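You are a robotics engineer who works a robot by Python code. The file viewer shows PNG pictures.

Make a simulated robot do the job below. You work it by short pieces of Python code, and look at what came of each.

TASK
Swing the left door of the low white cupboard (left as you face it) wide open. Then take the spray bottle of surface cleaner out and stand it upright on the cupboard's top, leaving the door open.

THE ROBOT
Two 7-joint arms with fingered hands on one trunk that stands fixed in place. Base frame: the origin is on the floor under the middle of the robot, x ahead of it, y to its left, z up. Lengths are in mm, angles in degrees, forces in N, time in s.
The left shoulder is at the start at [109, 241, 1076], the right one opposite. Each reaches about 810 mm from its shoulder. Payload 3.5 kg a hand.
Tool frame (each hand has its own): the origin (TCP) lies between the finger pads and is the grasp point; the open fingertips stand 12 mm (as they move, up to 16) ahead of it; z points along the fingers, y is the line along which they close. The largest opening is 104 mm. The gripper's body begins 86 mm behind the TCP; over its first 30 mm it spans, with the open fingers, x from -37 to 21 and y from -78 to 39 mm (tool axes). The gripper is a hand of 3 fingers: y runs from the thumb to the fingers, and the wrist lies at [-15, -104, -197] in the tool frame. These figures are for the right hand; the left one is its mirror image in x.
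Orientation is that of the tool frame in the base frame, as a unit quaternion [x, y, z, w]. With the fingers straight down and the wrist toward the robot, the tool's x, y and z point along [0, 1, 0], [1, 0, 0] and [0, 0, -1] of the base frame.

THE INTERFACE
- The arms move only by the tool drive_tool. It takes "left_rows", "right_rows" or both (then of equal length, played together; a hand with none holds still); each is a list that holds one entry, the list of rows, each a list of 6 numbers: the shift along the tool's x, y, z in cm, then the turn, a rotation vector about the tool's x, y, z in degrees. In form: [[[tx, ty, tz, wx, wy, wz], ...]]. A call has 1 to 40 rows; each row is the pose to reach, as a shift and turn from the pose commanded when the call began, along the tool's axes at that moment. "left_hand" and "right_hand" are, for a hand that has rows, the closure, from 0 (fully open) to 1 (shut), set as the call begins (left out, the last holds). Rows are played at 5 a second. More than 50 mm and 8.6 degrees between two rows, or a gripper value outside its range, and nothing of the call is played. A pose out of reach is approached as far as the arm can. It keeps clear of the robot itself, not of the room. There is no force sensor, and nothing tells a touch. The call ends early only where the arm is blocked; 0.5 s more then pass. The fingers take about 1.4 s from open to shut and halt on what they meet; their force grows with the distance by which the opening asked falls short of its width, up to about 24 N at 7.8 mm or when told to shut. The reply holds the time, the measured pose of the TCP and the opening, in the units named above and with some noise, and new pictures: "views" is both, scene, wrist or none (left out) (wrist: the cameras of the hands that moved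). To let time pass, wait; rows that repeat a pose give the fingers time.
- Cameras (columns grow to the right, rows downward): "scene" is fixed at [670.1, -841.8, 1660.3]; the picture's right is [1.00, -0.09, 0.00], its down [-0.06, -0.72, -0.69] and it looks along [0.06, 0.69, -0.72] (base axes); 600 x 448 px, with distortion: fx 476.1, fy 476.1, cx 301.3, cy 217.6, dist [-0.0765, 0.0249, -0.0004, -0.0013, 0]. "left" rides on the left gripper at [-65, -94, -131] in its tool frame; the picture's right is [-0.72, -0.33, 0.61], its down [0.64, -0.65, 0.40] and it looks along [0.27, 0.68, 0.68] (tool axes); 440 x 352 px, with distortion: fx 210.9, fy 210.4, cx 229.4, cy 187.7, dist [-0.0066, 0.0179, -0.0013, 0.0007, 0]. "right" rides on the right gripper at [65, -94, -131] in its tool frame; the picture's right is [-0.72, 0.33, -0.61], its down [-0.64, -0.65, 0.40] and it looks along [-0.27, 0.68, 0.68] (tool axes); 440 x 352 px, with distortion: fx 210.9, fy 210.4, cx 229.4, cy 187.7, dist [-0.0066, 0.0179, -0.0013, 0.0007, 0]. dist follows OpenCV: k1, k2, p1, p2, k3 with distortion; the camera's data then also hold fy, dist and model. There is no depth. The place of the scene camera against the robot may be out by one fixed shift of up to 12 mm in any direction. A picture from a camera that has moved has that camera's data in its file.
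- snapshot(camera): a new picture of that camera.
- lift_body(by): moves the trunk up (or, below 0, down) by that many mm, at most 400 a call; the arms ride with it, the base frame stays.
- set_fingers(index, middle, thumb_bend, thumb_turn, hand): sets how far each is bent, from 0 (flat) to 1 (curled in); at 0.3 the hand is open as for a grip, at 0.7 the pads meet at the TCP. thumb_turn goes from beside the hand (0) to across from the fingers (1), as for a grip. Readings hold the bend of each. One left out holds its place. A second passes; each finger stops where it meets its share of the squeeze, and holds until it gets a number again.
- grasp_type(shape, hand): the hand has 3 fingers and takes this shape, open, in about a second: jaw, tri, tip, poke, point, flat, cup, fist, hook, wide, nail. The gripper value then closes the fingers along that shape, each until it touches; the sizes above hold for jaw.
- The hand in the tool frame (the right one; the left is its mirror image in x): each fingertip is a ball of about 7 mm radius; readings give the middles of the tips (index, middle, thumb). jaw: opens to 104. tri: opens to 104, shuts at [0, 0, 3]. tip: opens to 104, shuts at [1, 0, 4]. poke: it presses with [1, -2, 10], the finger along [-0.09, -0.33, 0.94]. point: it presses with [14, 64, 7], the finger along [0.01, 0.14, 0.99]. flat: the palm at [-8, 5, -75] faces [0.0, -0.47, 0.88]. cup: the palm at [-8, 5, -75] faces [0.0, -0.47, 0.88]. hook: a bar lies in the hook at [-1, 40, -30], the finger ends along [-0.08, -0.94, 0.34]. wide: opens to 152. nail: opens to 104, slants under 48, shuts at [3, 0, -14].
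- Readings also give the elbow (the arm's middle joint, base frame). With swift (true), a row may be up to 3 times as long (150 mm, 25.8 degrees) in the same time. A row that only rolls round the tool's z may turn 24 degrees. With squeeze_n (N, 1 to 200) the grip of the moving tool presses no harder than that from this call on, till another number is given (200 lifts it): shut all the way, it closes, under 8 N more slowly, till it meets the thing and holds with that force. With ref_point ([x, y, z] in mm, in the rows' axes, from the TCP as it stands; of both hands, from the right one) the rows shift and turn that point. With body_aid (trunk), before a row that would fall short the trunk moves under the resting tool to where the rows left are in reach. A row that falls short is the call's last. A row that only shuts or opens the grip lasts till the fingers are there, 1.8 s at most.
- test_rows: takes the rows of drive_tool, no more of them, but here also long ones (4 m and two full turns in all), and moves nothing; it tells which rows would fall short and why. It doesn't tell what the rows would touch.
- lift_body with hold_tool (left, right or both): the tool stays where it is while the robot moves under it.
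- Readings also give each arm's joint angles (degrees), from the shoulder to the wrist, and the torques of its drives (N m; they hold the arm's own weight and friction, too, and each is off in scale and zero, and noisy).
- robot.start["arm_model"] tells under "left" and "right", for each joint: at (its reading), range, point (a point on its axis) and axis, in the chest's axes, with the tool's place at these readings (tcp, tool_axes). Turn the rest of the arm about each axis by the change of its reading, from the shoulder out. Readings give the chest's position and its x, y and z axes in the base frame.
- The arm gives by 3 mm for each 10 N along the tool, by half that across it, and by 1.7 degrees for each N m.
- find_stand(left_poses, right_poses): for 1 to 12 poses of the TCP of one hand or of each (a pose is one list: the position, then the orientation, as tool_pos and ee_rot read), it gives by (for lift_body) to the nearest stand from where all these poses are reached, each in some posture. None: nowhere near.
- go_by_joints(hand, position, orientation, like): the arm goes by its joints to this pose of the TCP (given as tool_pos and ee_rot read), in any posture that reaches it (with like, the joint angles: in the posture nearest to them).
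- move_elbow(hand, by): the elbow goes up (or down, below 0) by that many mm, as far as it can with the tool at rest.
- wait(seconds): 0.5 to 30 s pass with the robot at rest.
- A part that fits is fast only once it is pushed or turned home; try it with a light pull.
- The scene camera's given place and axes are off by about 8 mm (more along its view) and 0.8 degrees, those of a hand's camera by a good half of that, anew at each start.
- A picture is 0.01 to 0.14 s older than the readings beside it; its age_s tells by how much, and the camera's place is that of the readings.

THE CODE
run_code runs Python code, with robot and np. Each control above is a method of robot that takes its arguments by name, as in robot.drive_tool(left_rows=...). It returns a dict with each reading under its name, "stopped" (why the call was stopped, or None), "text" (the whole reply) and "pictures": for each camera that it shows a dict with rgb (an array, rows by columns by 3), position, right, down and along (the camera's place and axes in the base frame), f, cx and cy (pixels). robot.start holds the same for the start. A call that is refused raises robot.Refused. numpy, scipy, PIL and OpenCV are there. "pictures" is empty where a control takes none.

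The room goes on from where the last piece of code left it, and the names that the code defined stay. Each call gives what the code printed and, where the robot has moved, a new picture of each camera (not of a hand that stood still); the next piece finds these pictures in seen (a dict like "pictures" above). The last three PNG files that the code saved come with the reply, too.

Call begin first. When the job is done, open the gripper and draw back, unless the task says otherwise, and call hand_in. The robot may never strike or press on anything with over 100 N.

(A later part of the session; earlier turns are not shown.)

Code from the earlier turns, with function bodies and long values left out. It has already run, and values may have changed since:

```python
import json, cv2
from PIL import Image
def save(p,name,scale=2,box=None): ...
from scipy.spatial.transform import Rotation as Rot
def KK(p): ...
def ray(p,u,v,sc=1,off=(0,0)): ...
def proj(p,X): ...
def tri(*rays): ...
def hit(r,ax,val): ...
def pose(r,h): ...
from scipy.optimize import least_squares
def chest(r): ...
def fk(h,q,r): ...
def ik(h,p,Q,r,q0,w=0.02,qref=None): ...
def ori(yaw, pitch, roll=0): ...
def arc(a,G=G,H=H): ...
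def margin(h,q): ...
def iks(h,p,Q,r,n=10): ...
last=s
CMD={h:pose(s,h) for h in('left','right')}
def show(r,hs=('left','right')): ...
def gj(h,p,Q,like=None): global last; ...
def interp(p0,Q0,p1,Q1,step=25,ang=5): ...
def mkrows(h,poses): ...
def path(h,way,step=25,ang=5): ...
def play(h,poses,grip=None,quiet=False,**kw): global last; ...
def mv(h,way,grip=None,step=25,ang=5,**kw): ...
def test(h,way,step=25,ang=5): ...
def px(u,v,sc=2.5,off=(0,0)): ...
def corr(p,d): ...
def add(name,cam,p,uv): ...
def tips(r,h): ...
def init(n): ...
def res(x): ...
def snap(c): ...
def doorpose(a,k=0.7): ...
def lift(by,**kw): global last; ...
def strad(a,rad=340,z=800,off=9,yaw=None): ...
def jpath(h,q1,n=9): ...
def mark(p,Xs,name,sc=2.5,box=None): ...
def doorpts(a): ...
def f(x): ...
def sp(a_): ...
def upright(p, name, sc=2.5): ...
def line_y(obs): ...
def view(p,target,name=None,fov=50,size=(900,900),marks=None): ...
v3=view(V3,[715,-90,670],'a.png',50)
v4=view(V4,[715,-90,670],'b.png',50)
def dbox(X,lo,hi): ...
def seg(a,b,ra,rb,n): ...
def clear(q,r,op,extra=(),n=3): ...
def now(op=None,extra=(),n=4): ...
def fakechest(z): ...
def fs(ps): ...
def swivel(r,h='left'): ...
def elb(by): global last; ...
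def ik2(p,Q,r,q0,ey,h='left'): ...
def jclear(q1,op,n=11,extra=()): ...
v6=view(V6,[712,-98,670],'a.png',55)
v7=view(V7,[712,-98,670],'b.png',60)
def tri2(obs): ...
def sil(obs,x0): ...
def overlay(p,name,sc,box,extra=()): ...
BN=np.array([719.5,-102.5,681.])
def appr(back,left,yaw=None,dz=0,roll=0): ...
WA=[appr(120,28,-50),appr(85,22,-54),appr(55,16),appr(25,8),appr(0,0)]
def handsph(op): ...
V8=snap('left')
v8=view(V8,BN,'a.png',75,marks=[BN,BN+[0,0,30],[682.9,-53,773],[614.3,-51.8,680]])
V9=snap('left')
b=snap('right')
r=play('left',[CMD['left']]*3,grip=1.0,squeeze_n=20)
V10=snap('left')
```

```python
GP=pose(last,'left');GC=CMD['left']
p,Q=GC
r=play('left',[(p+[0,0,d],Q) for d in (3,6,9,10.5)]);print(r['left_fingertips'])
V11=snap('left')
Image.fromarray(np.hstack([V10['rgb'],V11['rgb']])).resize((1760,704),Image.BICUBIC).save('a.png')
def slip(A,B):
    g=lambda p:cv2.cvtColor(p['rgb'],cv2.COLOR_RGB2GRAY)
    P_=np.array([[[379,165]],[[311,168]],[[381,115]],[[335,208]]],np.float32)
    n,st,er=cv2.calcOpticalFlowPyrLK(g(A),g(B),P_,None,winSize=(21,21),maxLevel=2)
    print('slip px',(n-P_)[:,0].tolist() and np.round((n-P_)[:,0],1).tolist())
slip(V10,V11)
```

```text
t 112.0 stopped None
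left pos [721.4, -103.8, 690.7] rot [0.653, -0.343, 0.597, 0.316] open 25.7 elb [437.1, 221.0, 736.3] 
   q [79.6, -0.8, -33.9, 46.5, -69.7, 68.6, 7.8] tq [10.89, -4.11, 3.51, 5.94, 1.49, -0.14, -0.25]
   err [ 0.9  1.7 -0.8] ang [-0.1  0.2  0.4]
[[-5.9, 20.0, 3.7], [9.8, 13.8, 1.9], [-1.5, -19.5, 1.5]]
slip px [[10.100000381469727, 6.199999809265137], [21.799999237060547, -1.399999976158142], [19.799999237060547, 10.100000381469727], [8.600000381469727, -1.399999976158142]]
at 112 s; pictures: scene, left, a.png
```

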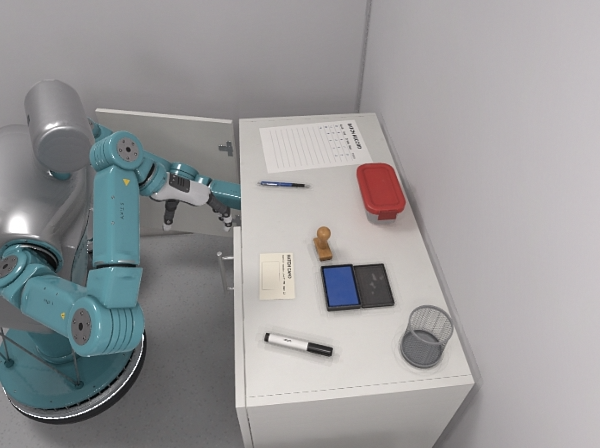

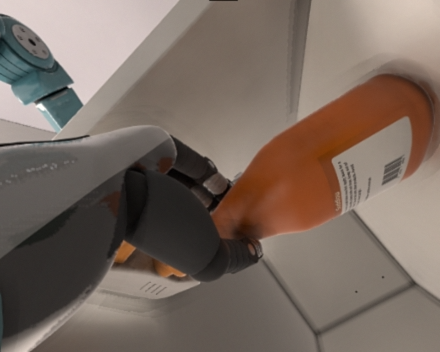

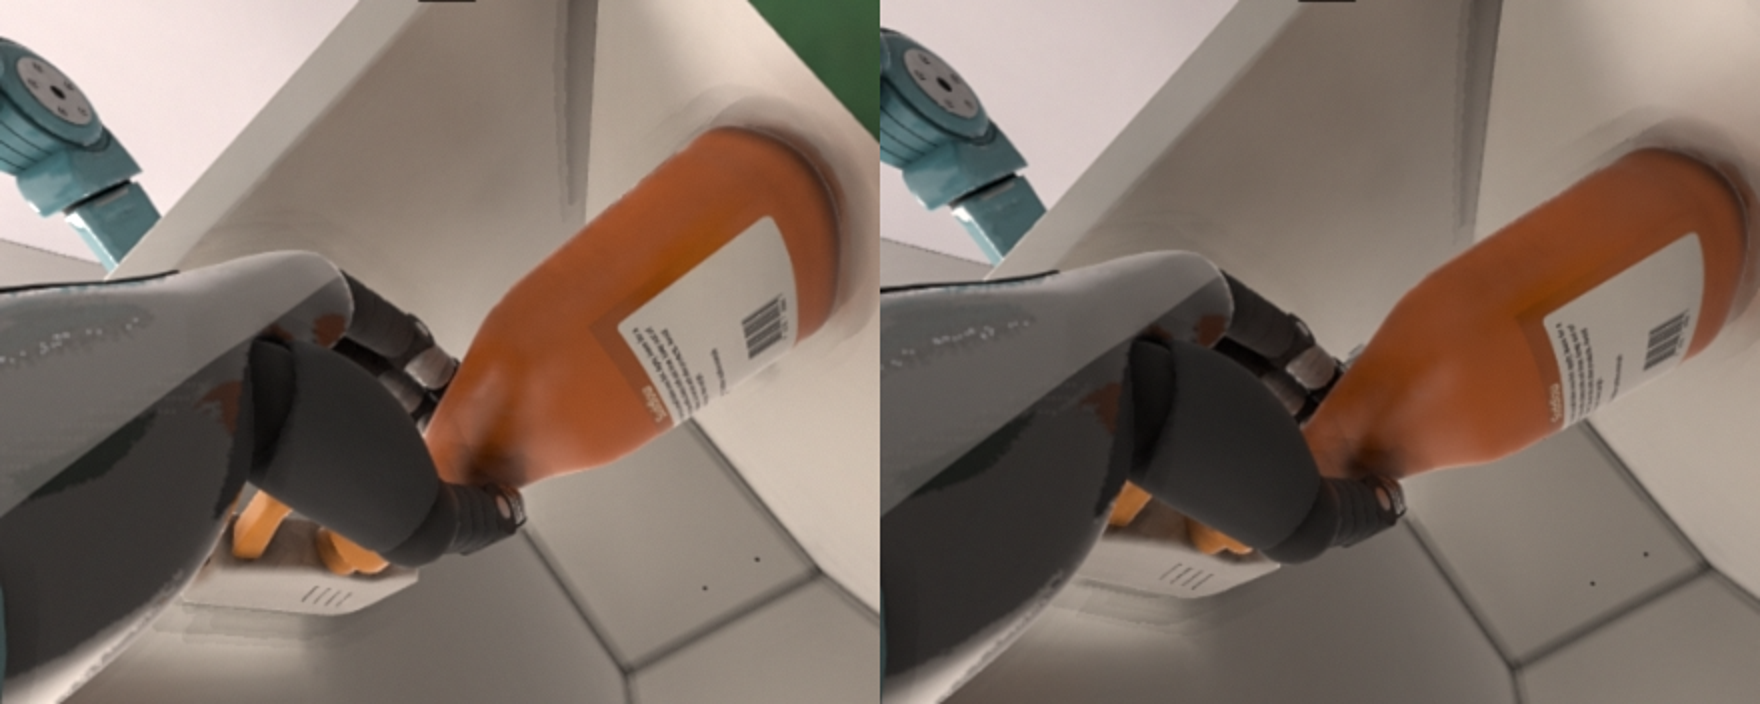

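```python
r=robot.wait(seconds=1.0);last=r;print(r['left_fingertips'],r['left_opening'],r['left_joint torques'])
V12=snap('left');slip(V11,V12)
mk=[BN,BN+[0,0,30],[719.5,-102.5,557]]
v10=view(V10,BN-[0,0,30],'a.png',95,marks=mk);v12=view(V12,BN-[0,0,30],'b.png',95,marks=mk)
```

```text
[[-5.2, 7.1, 1.9], [9.7, 6.0, 2.8], [0.1, -7.5, 0.1]] 10.8 [8.34, -2.72, 1.69, 4.18, 0.42, 0.05, -0.08]
slip px [[32.099998474121094, -67.5], [-32.5, -190.0], [59.79999923706055, 1.600000023841858], [5.199999809265137, -24.399999618530273]]
at 113 s; pictures: scene, left, a.png, b.png
```

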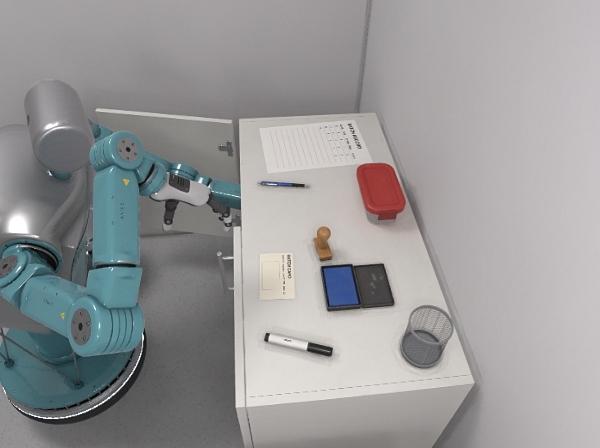

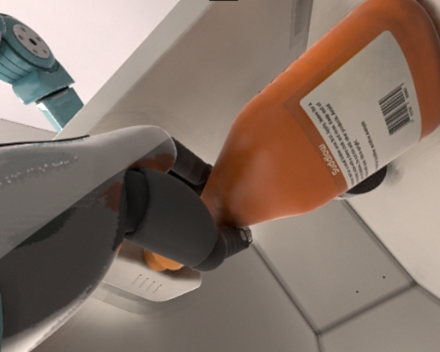

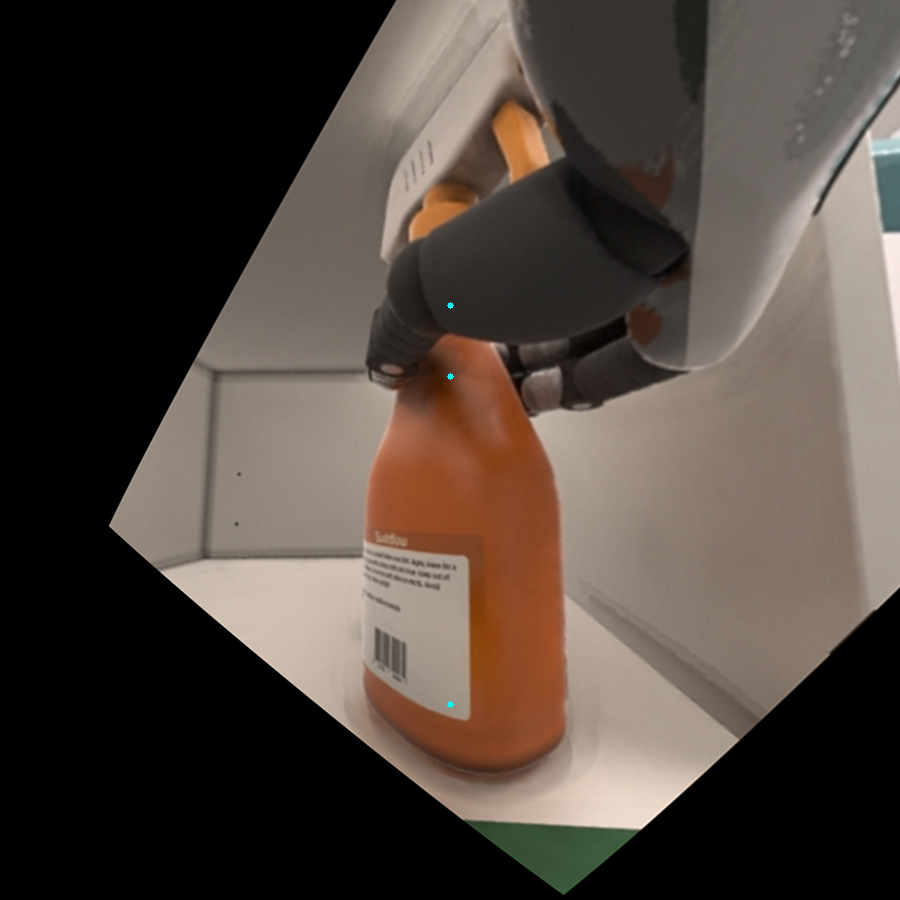

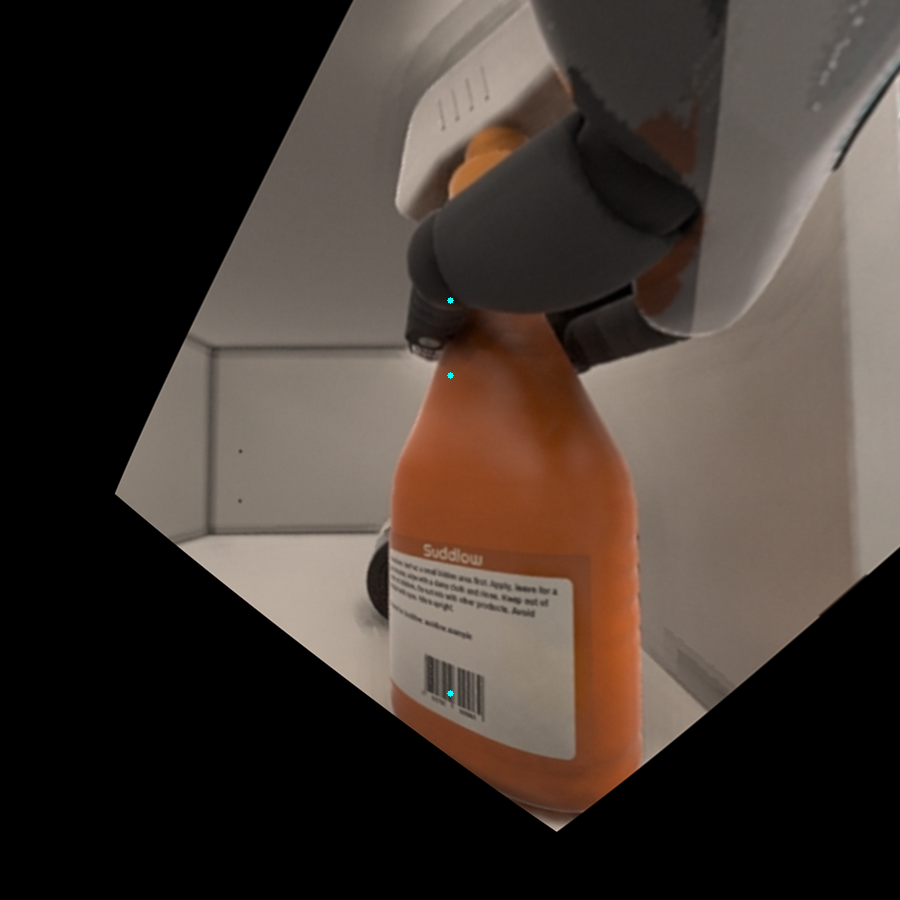

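```python
def crop(p,box,name,sc=6): save(p,name,sc,box)
ims=[]
for p,box in((V8,(290,120,420,250)),(V10,(290,90,420,220)),(V12,(280,20,440,180))):
    im=Image.fromarray(p['rgb']).crop(box);ims.append(im.resize((im.width*6,im.height*6),Image.BICUBIC))
ims[0].save('a.png');ims[1].save('b.png');ims[2].save('c.png')
```

```text
at 113 s; pictures: a.png, b.png, c.png
```

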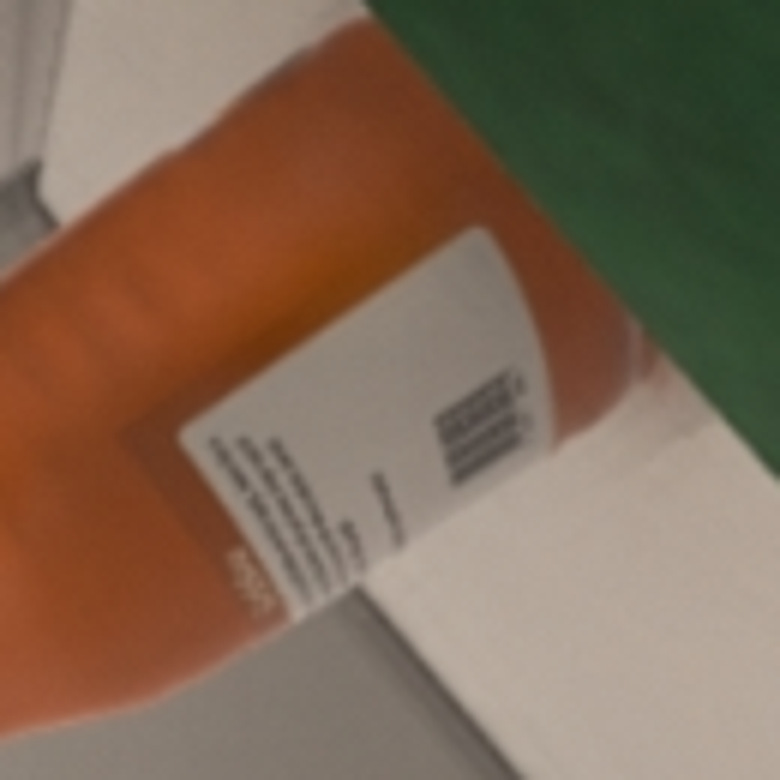

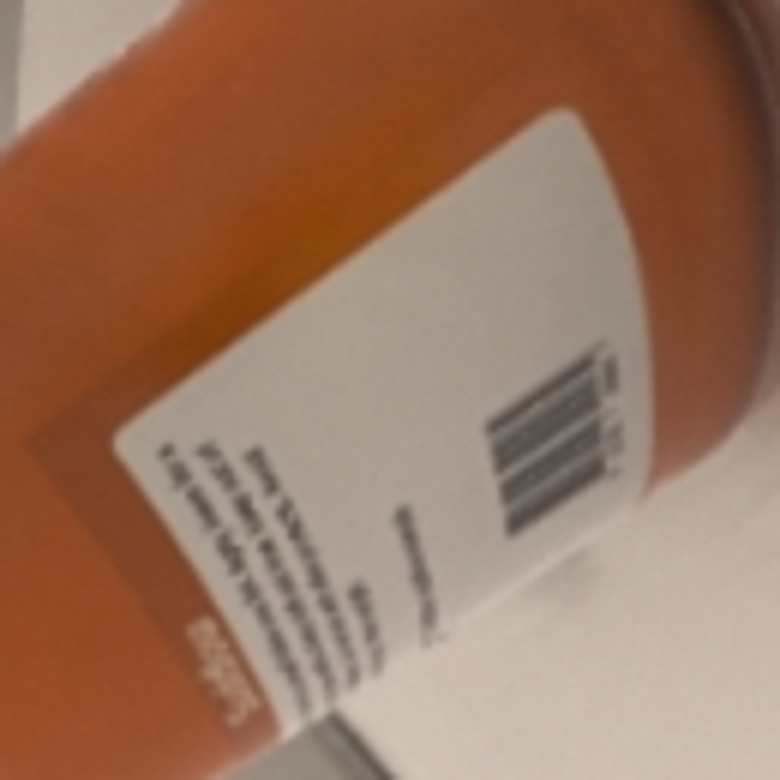

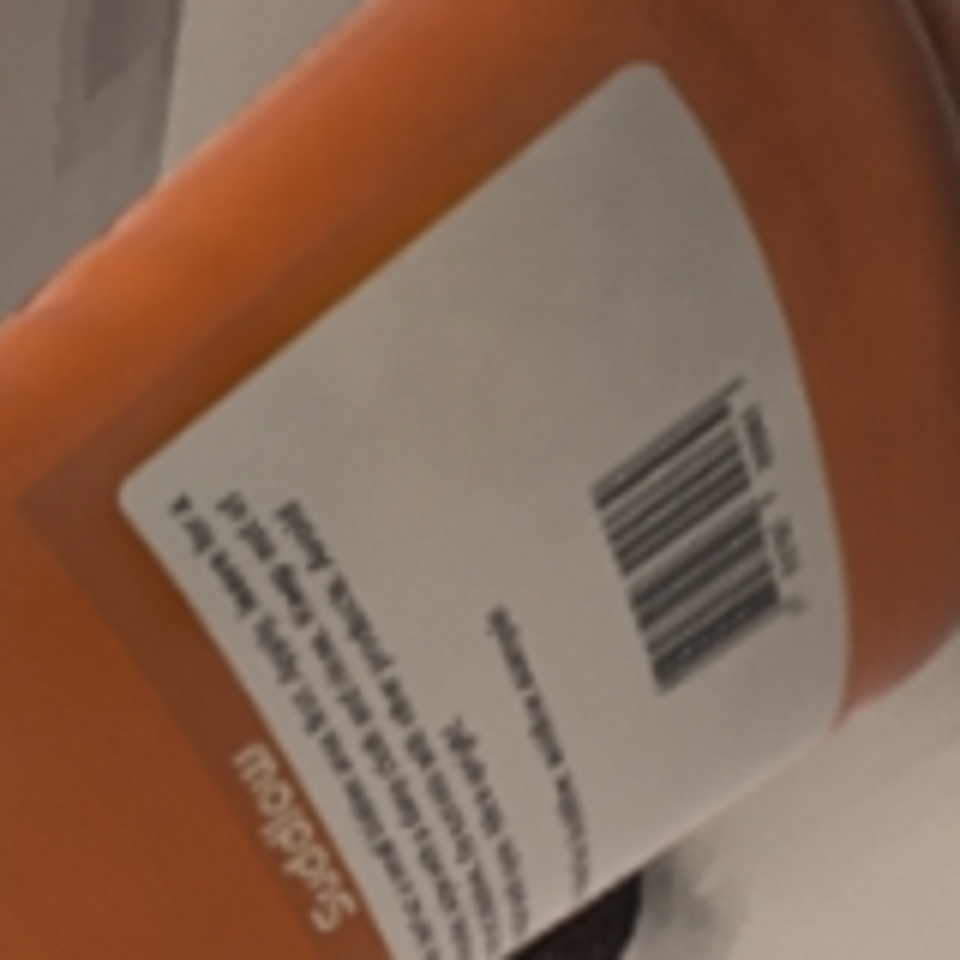

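```python
def toB(X,c=(719.5,-102.5,557),yaw=-54): return Rot.from_euler('z',-yaw,degrees=True).apply(np.array(X)-c)
for u,v in [(365,695),(380,720),(400,740),(450,765),(490,773),(530,763),(560,738),(567,715)]: print(toB(hit(ray(v10,u,v),2,559)))
F8=[(179,436),(481,227),(435,420),(455,488),(378,475),(118,434),(233,553)]
F10=[(113,441),(566,108),(484,422),(508,538),(401,506),(26,441),(197,622)]
F12=[(119,494),(645,63),(590,487),(660,694),(496,608),(14,505),(248,752)]
for a8,a10 in zip(F8,F10):
    X,e=tri(ray(V8,*a8,6,(290,120)),ray(V10,*a10,6,(290,90)));print(toB(X),e)
print(toB(tri(ray(v7,412,591),ray(V10,*F10[0],6,(290,90)),ray(v6,398,575))[0]))
```

```text
[21. 24.  2.]
[ 1.8 27.4  2. ]
[-12.1  27.7   2. ]
[-30.6  22.3   2. ]
[-39.7  15.6   2. ]
[-43.1   3.8   2. ]
[-40.1 -12.6   2. ]
[-32.7 -25.4   2. ]
[-41.4  24.8  59.7] [0.1 0.1]
[-41.4  24.6  18.9] [0.1 0.1]
[-22.3  32.   33.7] [0.1 0.1]
[-2.2 32.  33.5] [0. 0.]
[-20.7  33.2  42.8] [0. 0.]
[-43.5  20.9  65.2] [0.2 0.2]
[-22.5  32.3  62.5] [0.2 0.2]
[-35.4  20.1  59. ]
at 113 s; pictures: none, as the robot has not moved
```

```python
def onbody(r_,a=45,b=27,n=2.3,cx=2):
    o_,d=r_
    for t in np.arange(60,260,0.1):
        X=toB(o_+d*t)
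        if (abs(X[0]-cx)/a)**n+(abs(X[1])/b)**n<1: return X
FB=np.array([onbody(ray(V10,*f_,6,(290,90))) for f_ in F10]);print(FB)
def fitB(p,uv,x0,w=0.3,idx=None,extra=None):
    Fb=FB if idx is None else FB[idx]
    def tf(x,X): return x[:3]+(Rot.from_rotvec(np.radians([x[4],x[5],0]))*Rot.from_euler('z',x[3],degrees=True)).apply(X)
    def f(x): return np.r_[(proj(p,tf(x,Fb))-uv).ravel(),w*(x[2]-x0[2]),w*x[4],w*x[5]]
    o_=least_squares(f,x0);return o_.x,np.sqrt(np.mean(o_.fun**2))
uv8=np.array([px(*f_,6,(290,120)) for f_ in F8]);uv12=np.array([px(*f_,6,(280,20)) for f_ in F12])
x0=np.array([719.5,-102.5,557,-54,0,0])
for w in (0.1,3):
    print('V8',*fitB(V8,uv8,x0,w));print('V12',*fitB(V12,uv12,x0,w))
```

```text
[[-33.4  18.6  58.2]
 [-33.6  18.5  13.9]
 [-12.4  26.1  29.9]
 [  8.2  26.9  30.1]
 [ -8.9  26.5  39.4]
 [-37.1  15.4  64.2]
 [-11.8  26.2  61.1]]
V8 [ 721.1 -105.9  557.1  -54.     0.5   -0.1] 0.1281837560581493
V12 [703.2 -81.3 559.7 -39.8  -2.4   0.4] 0.23011863101273852
V8 [ 721.3 -107.   557.1  -53.7    0.1   -0. ] 0.18814108345294842
V12 [703.3 -82.  557.4 -39.6   0.1  -0.2] 0.6550788694030677
at 113 s; pictures: none, as the robot has not moved
```

```python
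for g in (0.8,0.7,0.58,0.42,0.28):
    r=play('left',[CMD['left']],grip=g,quiet=True);print(r['left_opening'])
r=robot.wait(seconds=0.6);last=r;now()
V13=snap('left')
def track(A,B,uv):
    g=lambda p:cv2.cvtColor(p['rgb'],cv2.COLOR_RGB2GRAY)
    n,st,er=cv2.calcOpticalFlowPyrLK(g(A),g(B),uv[:,None].astype(np.float32),None,winSize=(15,15),maxLevel=2)
    return n[:,0].astype(float)
uv13=track(V12,V13,uv12);print(uv13-uv12)
for w in (0.1,3): print(*fitB(V13,uv13,x0,w))
v13=view(V13,[702,-81,650],'a.png',95,marks=[[702,-81,z] for z in (557,624,680,710)])
```

```text
err [-0.6  1.9 -0.6] ang [-0.1  0.2  0.4]
20.8
   err [-0.6  1.8 -0.5] ang [-0.1  0.2  0.4]
32.7
   err [-0.7  1.8 -0.5] ang [-0.1  0.2  0.4]
44.3
   err [-0.6  1.8 -0.5] ang [-0.1  0.2  0.4]
57.5
   err [-0.6  1.8 -0.5] ang [-0.1  0.2  0.4]
71.0
clear [(19, 'rdoor', 'palm'), (19, 'top', 'wrist'), (22, 'sponge', 'cam'), (45, 'rhandle', 'fing')]
[[ -3.1   0.4]
 [ -2.9   0.1]
 [ -1.8   0.2]
 [ -2.   -0.4]
 [ -2.3   0.9]
 [202.2   1.6]
 [-20.3 -26.6]]
[ 665.8  -98.9  566.7 -108.2  -31.6   27.6] 37.537003126155916
[ 674.7  -91.5  550.  -105.   -13.8   10. ] 42.14779155174579
at 118 s; pictures: scene, left, a.png
```

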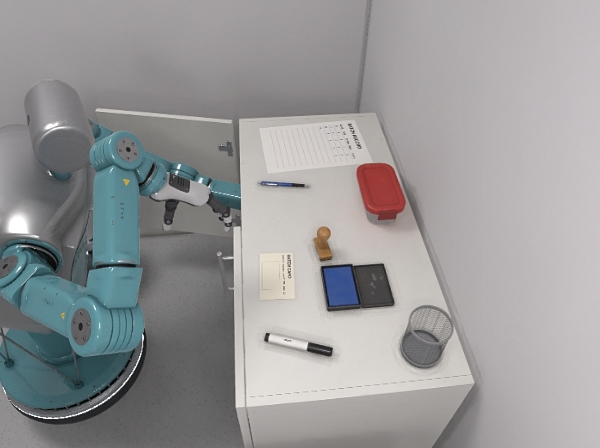

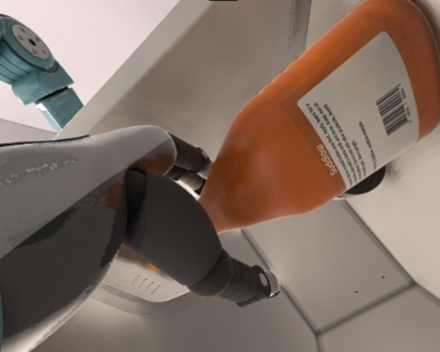

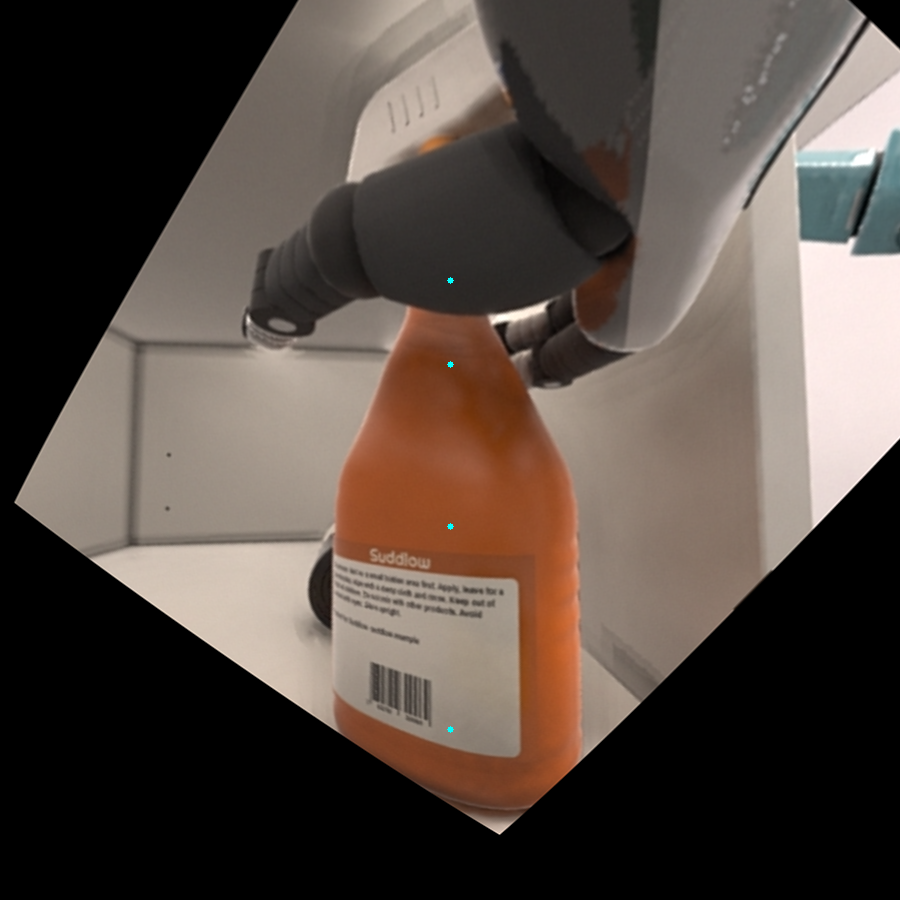

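```python
print(*fitB(V13,uv13[:5],x0,2,idx=[0,1,2,3,4]))
def bottle_pts():
    o=[]
    for z,a_,b_,cx in [(0,43,25,2),(10,45,27,2),(30,45,27,2),(50,45,27,2),(70,45,27,2),(82,44,26,2),(95,38,22,1),(105,33,20,1),(123,24,17,0),(140,14,13,0),(160,13,13,0),(165,16,16,0),(182,16,16,0)]:
        for t in np.radians(np.arange(0,360,15)):
            o.append([cx+a_*np.sign(np.cos(t))*abs(np.cos(t))**(2/2.3),b_*np.sign(np.sin(t))*abs(np.sin(t))**(2/2.3),z])
    for x in np.arange(-62,36,8):
        for y in(-13,13):
            for z in (198,224): o.append([x,y,z])
    for z in (156,170,185):
        for y in(-7,7): o.append([-45,y,z])
    return np.array(o,float)
BP=bottle_pts()
def bworld(c,yaw): return np.array(c)+Rot.from_euler('z',yaw,degrees=True).apply(BP)
def hclear(p,Q,op,Bw):
    best=(1e9,)
    for k,x,rr in handsph(op):
        d=np.linalg.norm(Bw-(p+Q.apply(x)),axis=1);i=d.argmin();best=min(best,(round(d[i]-rr),k,round(Bw[i][2])))
    return best
BC=np.array([702,-81,557.]);Bw=bworld(BC,-40)
def gp(back,left,z,yaw,pitch): return np.array([703.5,-82.3,z])+Rot.from_euler('z',yaw,degrees=True).apply([-back,left,0]),ori(yaw,pitch,180)
for yaw in (-52,-56,-60):
    WB=[gp(-12,2,680,-56,7),gp(0,2,660,yaw,14),gp(0,1,640,yaw,20),gp(0,0,622,yaw,25)]
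    q=np.array(last['left_joint angles']);print(yaw)
    for pp,QQ in WB:
        q,e=ik('left',pp,QQ,last,q,0.05,q);print('  ',pp,q.round(),round(e,1),clear(q,last,76,n=3),hclear(pp,QQ,76,Bw))
```

```text
[703.9 -80.7 557.  -39.5  -0.1  -0.1] 0.4143175980401037
-52
   [711.9 -91.1 680. ] [ 78.   3. -37.  51. -68.  68.  10.] 0.0 [(15, 'rdoor', 'fing'), (21, 'sponge', 'cam'), (24, 'top', 'wrist')] (12, 'fing', 713)
   [705.1 -81.1 660. ] [ 76.   7. -42.  60. -72.  61.  22.] 0.0 [(6, 'rdoor', 'fing'), (21, 'top', 'wrist'), (28, 'sponge', 'cam')] (13, 'fing', 652)
   [704.3 -81.7 640. ] [ 78.   7. -46.  58. -73.  61.  26.] 0.0 [(6, 'rdoor', 'fing'), (21, 'top', 'wrist'), (26, 'sponge', 'cam')] (11, 'fing', 627)
   [703.5 -82.3 622. ] [ 80.   7. -50.  55. -73.  61.  29.] 0.0 [(6, 'rdoor', 'fing'), (24, 'sponge', 'cam'), (24, 'top', 'wrist')] (11, 'fing', 627)
-56
   [711.9 -91.1 680. ] [ 78.   3. -37.  51. -68.  68.  10.] 0.0 [(15, 'rdoor', 'fing'), (21, 'sponge', 'cam'), (24, 'top', 'wrist')] (12, 'fing', 713)
   [705.2 -81.2 660. ] [ 79.   6. -42.  54. -69.  67.  17.] 0.0 [(10, 'rdoor', 'fing'), (21, 'top', 'wrist'), (28, 'sponge', 'cam')] (13, 'fing', 652)
   [704.3 -81.7 640. ] [ 81.   5. -46.  51. -70.  66.  21.] 0.0 [(10, 'rdoor', 'fing'), (21, 'top', 'wrist'), (27, 'sponge', 'cam')] (10, 'fing', 627)
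   [703.5 -82.3 622. ] [ 83.   5. -50.  48. -70.  66.  24.] 0.0 [(10, 'rdoor', 'fing'), (24, 'sponge', 'cam'), (24, 'top', 'wrist')] (10, 'thumb', 627)
-60
   [711.9 -91.1 680. ] [ 78.   3. -37.  51. -68.  68.  10.] 0.0 [(15, 'rdoor', 'fing'), (21, 'sponge', 'cam'), (24, 'top', 'wrist')] (12, 'fing', 713)
   [705.2 -81.3 660. ] [ 82.   3. -42.  45. -68.  73.  13.] 0.0 [(13, 'rdoor', 'fing'), (21, 'top', 'wrist'), (28, 'sponge', 'cam')] (12, 'fing', 652)
   [704.4 -81.8 640. ] [ 84.   3. -46.  42. -68.  72.  16.] 0.0 [(13, 'rdoor', 'fing'), (21, 'top', 'wrist'), (26, 'sponge', 'cam')] (9, 'fing', 627)
   [703.5 -82.3 622. ] [ 86.   2. -50.  38. -68.  72.  18.] 0.0 [(12, 'rdoor', 'fing'), (19, 'top', 'fore'), (24, 'sponge', 'cam')] (9, 'thumb', 627)
at 118 s; pictures: none, as the robot has not moved
```

```python
WB=[gp(-12,2,680,-56,7),gp(0,3,660,-55,14),gp(0,2,640,-55,20),gp(0,1,622,-55,25)]
test('left',WB,step=7,ang=2)
r=mv('left',WB[:2],step=7,ang=2);now()
r=mv('left',WB[2:],step=7,ang=2);now()
V14=snap('left');v14=view(V14,[702,-81,650],'a.png',100,marks=[[702,-81,z] for z in (557,624,680,710)]+[[614.3,-51.8,z] for z in (600,650,700)]);b=snap('right');overlay(b,'b.png',7,(0,90,140,220))
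```

```text
every row is in reach
left fingertips at the last pose, as now bent (base frame): [[668.0, -107.0, 615.0], [672.0, -113.0, 631.0], [742.0, -57.0, 621.0]]
t 120.2 stopped None
left pos [705.6, -79.1, 659.3] rot [0.7, -0.361, 0.545, 0.287] open 71.0 elb [427.6, 248.9, 722.1] 
   q [76.7, 5.1, -38.1, 55.6, -73.4, 67.2, 19.3] tq [9.42, -3.19, 2.89, 4.6, 0.92, -0.1, -0.1]
   err [-0.4  1.5 -0.7] ang [-0.3  0.4  0.1]
clear [(10, 'rdoor', 'fing'), (21, 'top', 'wrist'), (30, 'sponge', 'cam'), (36, 'rhandle', 'fing')]
t 121.8 stopped None
left pos [702.6, -80.2, 622.4] rot [0.75, -0.388, 0.475, 0.249] open 71.0 elb [436.3, 240.2, 735.5] 
   q [80.2, 3.7, -43.1, 49.9, -77.1, 68.1, 26.1] tq [9.61, -3.19, 2.96, 4.31, 0.72, -0.3, -0.06]
   err [-1.7  1.5  0.4] ang [-0.   0.3  0.1]
clear [(10, 'rdoor', 'fing'), (23, 'top', 'wrist'), (27, 'sponge', 'cam'), (35, 'rhandle', 'fing')]
at 122 s; pictures: scene, left, a.png, b.png
```

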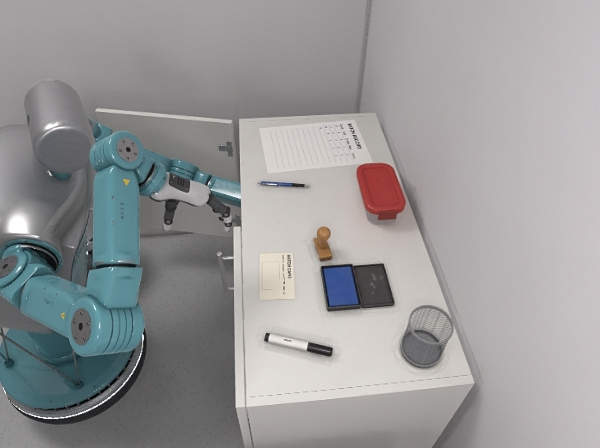

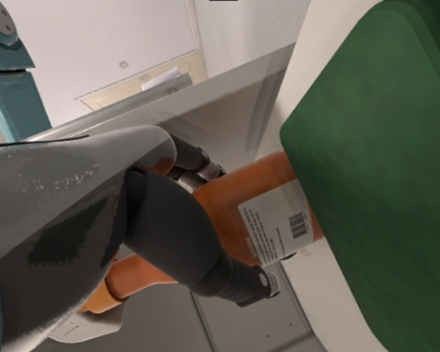

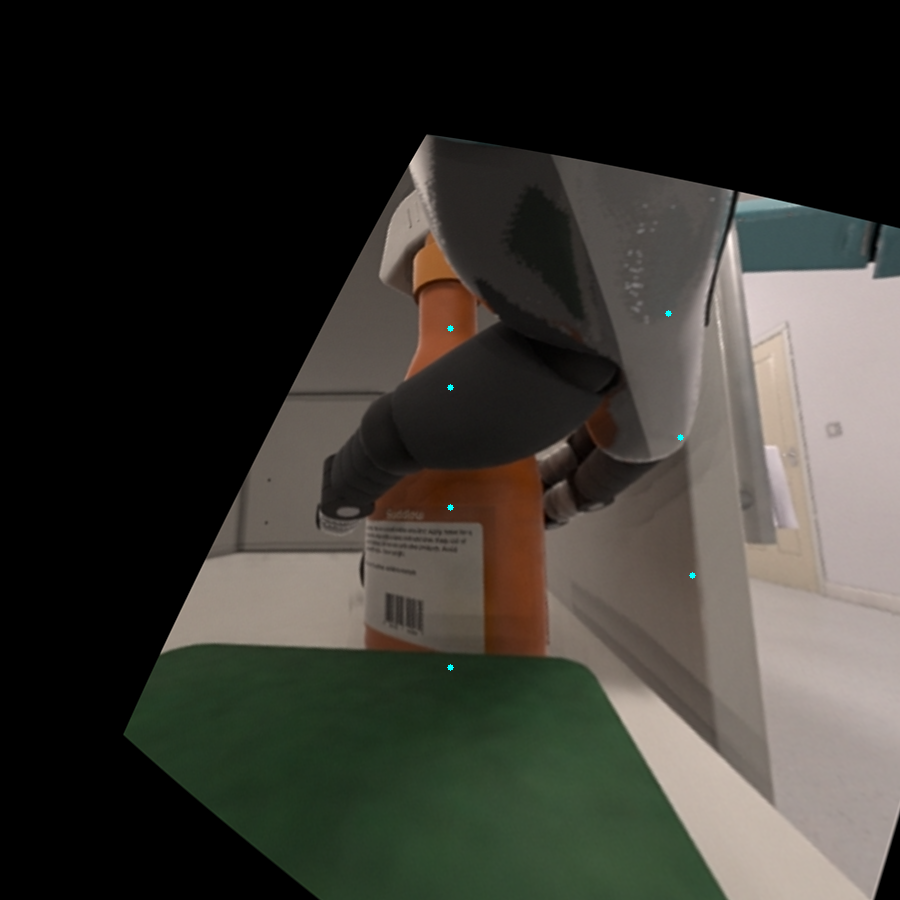

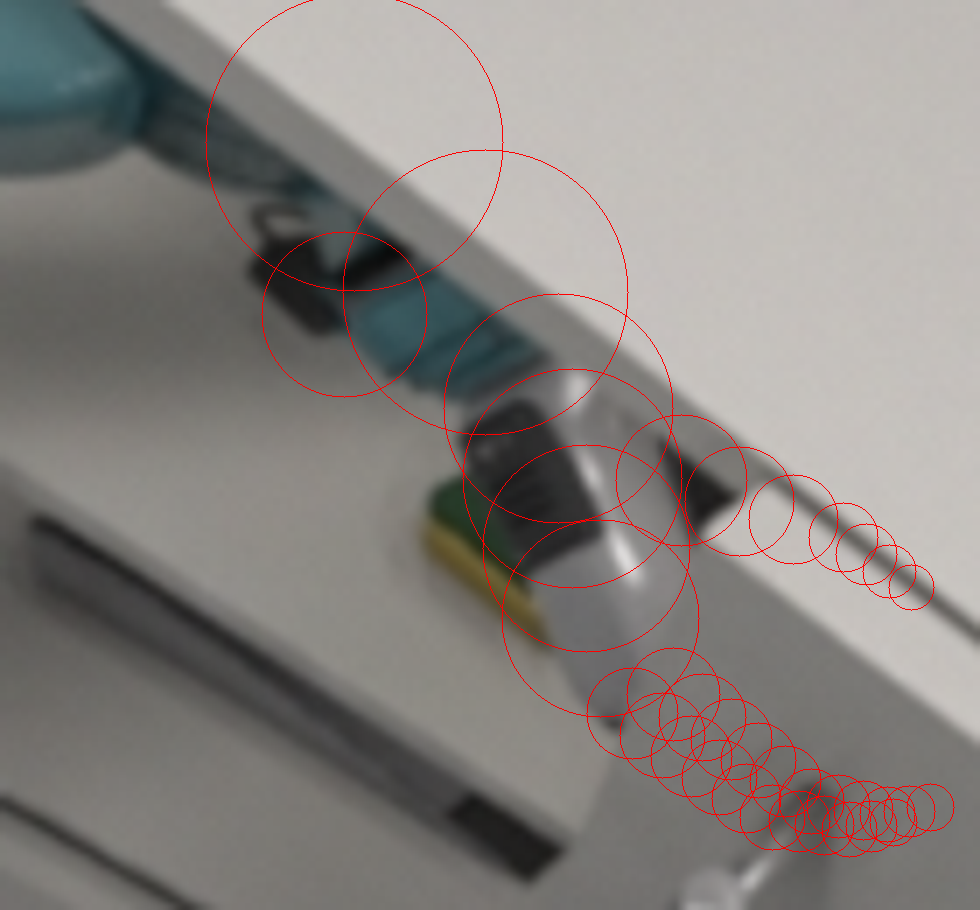

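```python
r=mv('left',[gp(-2,0.5,622,-55,25)],quiet=True)
r=play('left',[CMD['left']]*4,grip=1.0,squeeze_n=200);print(r['left_fingertips'],r['left_bend'])
V15=snap('left')
r=robot.wait(seconds=1.0);last=r;print(r['left_fingertips'],r['left_opening'],r['left_joint torques'])
V16=snap('left')
def pair(ps,name='a.png',box=(140,110,380,350),sc=3):
    im=np.hstack([p['rgb'][box[1]:box[3],box[0]:box[2]] for p in ps]);Image.fromarray(im).resize((int(im.shape[1]*sc),int(im.shape[0]*sc)),Image.BICUBIC).save(name)
pair([V14,V15,V16],sc=2.5)
```

```text
err [-0.3  1.4 -1.3] ang [-0.2  0.4  0.2]
t 124.2 stopped None
left pos [704.7, -82.2, 621.2] rot [0.75, -0.386, 0.475, 0.25] open 42.0 elb [437.9, 237.5, 735.3] 
   q [80.4, 3.3, -43.2, 49.2, -77.0, 68.0, 26.0] tq [9.19, -2.71, 3.34, 3.83, 0.65, -0.25, -0.18]
   err [-0.4  1.5 -0.8] ang [-0.2  0.4  0.2]
[[-5.7, 30.4, 4.3], [10.4, 28.7, 3.8], [0.1, -30.6, 3.8]] [0.52, 0.53, 0.55, 1.0]
[[-6.7, 30.0, 3.7], [10.4, 28.7, 3.8], [0.1, -30.6, 3.8]] 40.9 [8.95, -2.58, 2.9, 4.15, 0.58, -0.14, -0.12]
at 125 s; pictures: scene, left, a.png
```

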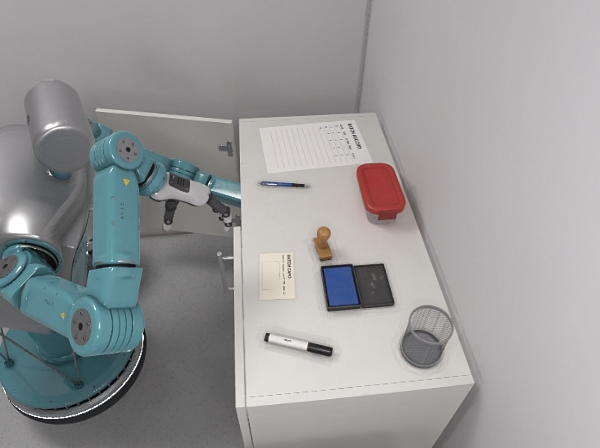

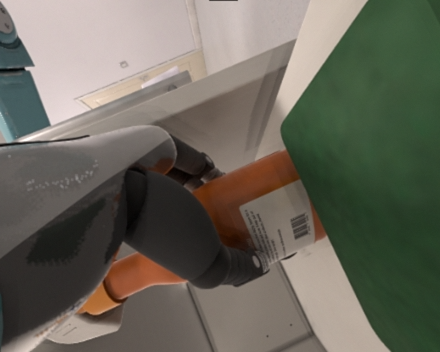

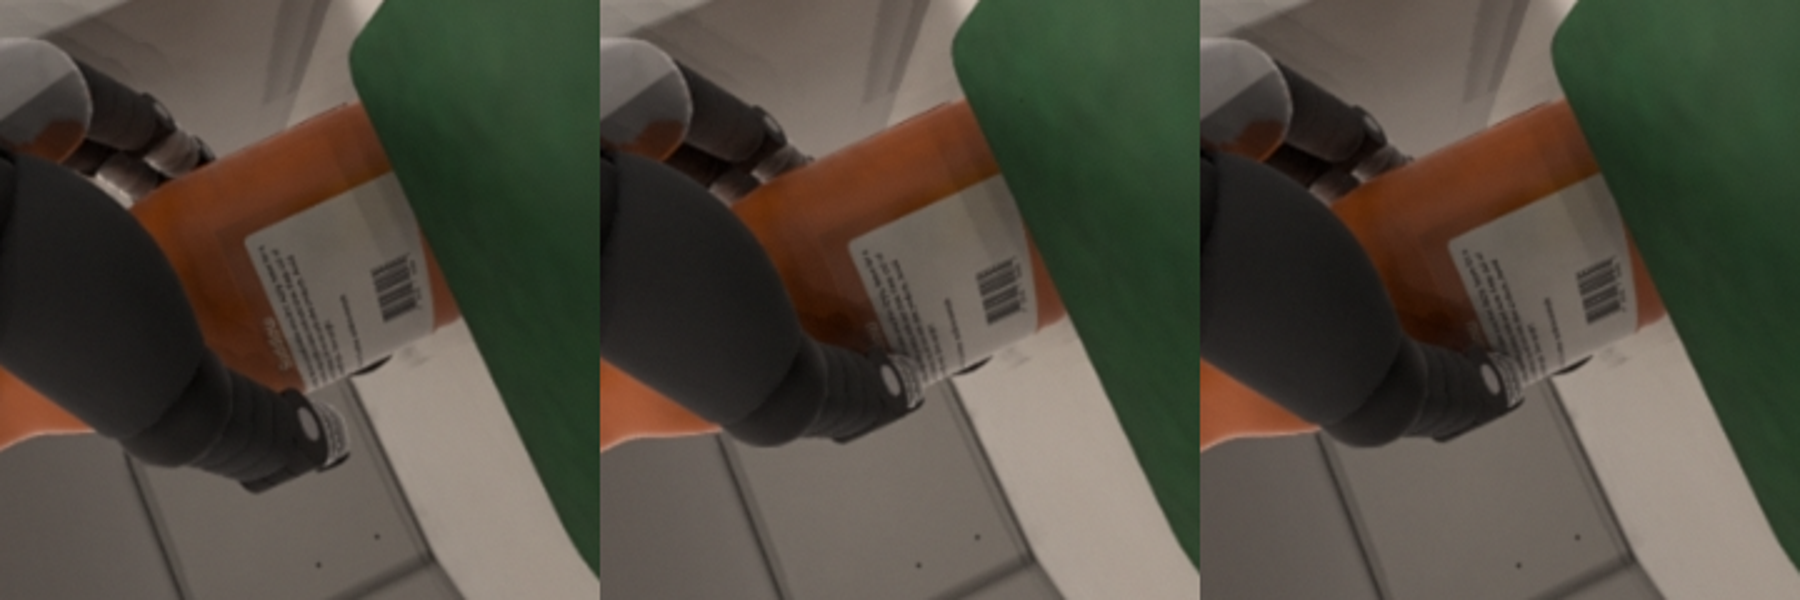

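```python
GP=pose(last,'left');GC=CMD['left']
uvG=np.array([[238.5,206.5],[289,217],[293,238],[277,230],[300,180]],np.float32)
def slip2(B,A=None):
    A=V16 if A is None else A
    g=lambda p:cv2.cvtColor(p['rgb'],cv2.COLOR_RGB2GRAY).astype(np.float32)
    out=[]
    for (u,v,h_) in((297,226,13),(246,211,9),(262,232,9)):
        t=g(A)[v-h_:v+h_+1,u-h_:u+h_+1];m=cv2.matchTemplate(g(B)[v-h_-30:v+h_+31,u-h_-30:u+h_+31],t,cv2.TM_CCOEFF_NORMED)
        _,mx,_,loc=cv2.minMaxLoc(m);out.append((loc[0]-30,loc[1]-30,round(mx,2)))
    print('slip',out)
p,Q=GC
r=play('left',[(p+[0,0,d],Q) for d in (3,6,9,11)]);print(r['left_fingertips'])
V17=snap('left');slip2(V17)
r=robot.wait(seconds=1.5);last=r;print(r['left_fingertips'],r['left_opening'],r['left_joint torques'])
V18=snap('left');slip2(V18)
pair([V16,V17,V18],sc=2.5)
```

```text
t 126.5 stopped None
left pos [703.8, -82.1, 632.7] rot [0.75, -0.387, 0.475, 0.249] open 41.3 elb [440.9, 242.6, 734.8] 
   q [80.7, 4.1, -43.4, 51.8, -77.2, 67.9, 28.3] tq [11.04, -3.71, 5.16, 6.01, 1.73, -0.55, -0.29]
   err [-1.3  1.6 -0.3] ang [-0.1  0.3  0.2]
[[-6.7, 30.0, 3.7], [10.2, 28.1, 4.5], [-2.6, -30.8, 2.6]]
slip [(2, -2, 0.97), (4, -3, 0.98), (3, -3, 0.93)]
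[[-6.7, 30.0, 3.7], [10.1, 29.5, 4.2], [-2.6, -30.8, 2.6]] 41.3 [11.24, -3.77, 5.17, 6.31, 1.7, -0.54, -0.24]
slip [(2, -1, 0.96), (4, -3, 0.97), (3, -2, 0.94)]
at 128 s; pictures: scene, left, a.png
```

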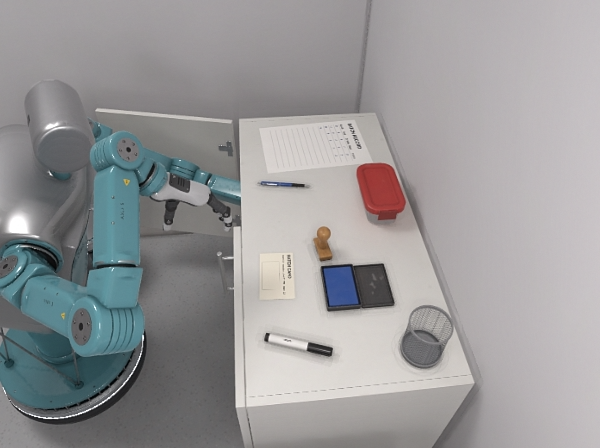

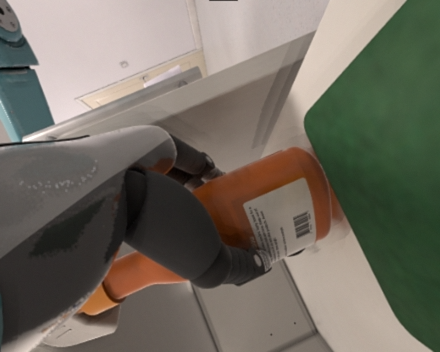

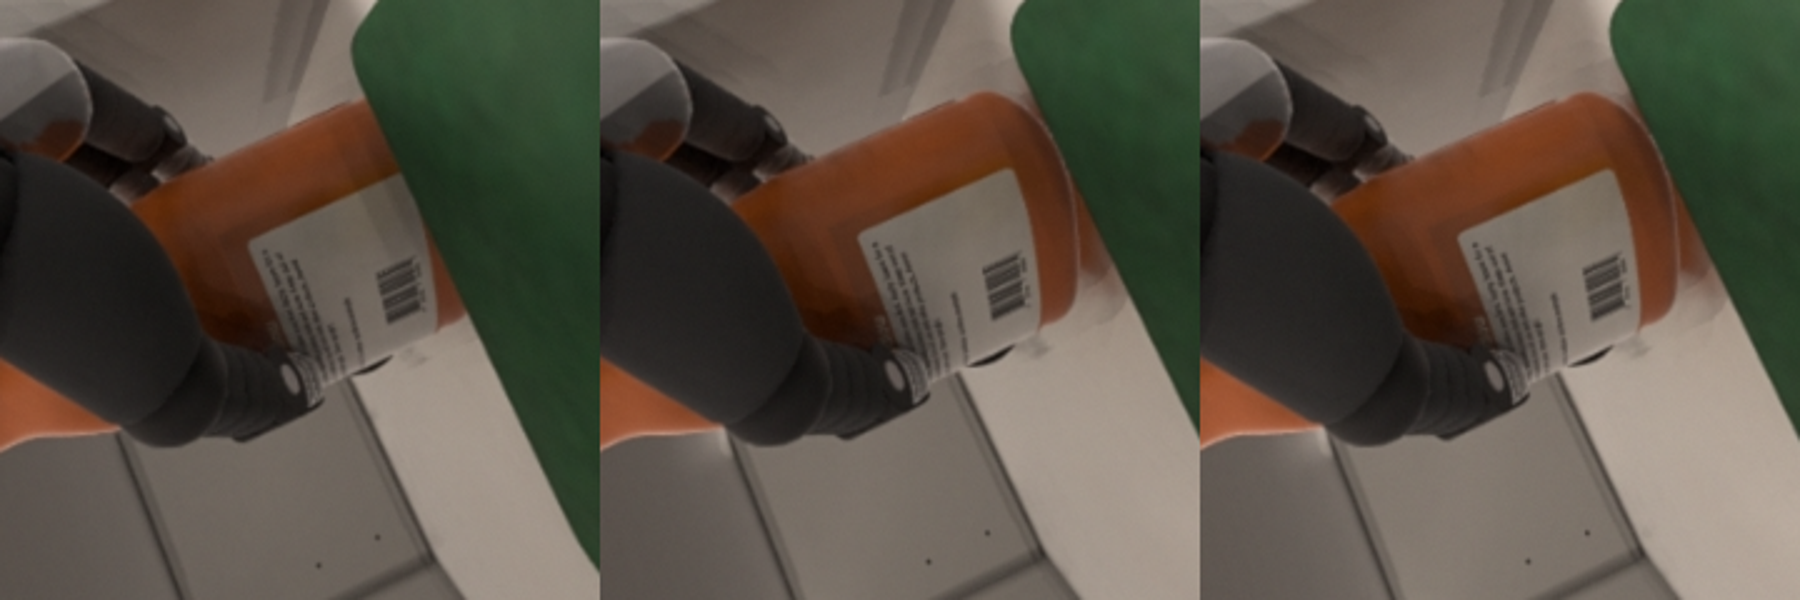

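```python
for u,v in [(200,645),(300,647),(480,655),(560,659),(585,667),(600,690),(660,790),(728,898)]: print(hit(ray(v14,u,v),2,587))
so2=(140,110)
F18=[(1457-1200,236),(1610-1200,169),(1583-1200,264),(1592-1200,321),(1554-1200,293)]
uv18=np.array([px(u,v,2.5,so2) for u,v in F18])
for w in (0.05,0.3,2): print(*fitB(V18,uv18,np.array([703,-81,565,-40,0,0]),w,idx=[0,1,2,3,4]))
F16=[(248,241),(400,174),(376,269),(386,325),(346,298)]
uv16=np.array([px(u,v,2.5,so2) for u,v in F16])
for w in (0.05,0.3,2): print(*fitB(V16,uv16,np.array([703,-81,557,-40,0,0]),w,idx=[0,1,2,3,4]))
v18=view(V18,[702,-81,660],'a.png',80,marks=[[702,-81,z] for z in (557,567,624,680,710)])
```

```text
[767.4 -15.4 587. ]
[739.8 -14.8 587. ]
[692.  -10.9 587. ]
[672.5  -9.  587. ]
[667.9  -4.5 587. ]
[668.4   6.8 587. ]
[670.4  34.4 587. ]
[671.1  48.3 587. ]
[705.7 -85.4 569.  -39.7  -3.3  -0.1] 0.43509599487993467
[706.2 -85.3 567.6 -39.4  -1.   -0.6] 0.5308790892823465
[706.9 -88.8 565.8 -38.1   0.3  -0.3] 0.9178924670606724
[705.4 -86.5 561.  -38.6  -2.4   0.3] 0.4577162661258907
[705.8 -86.3 559.8 -38.4  -0.3  -0.1] 0.5378621270985599
[707.1 -91.  558.  -36.5   0.5  -0.1] 1.0414634764111403
at 128 s; pictures: a.png
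```

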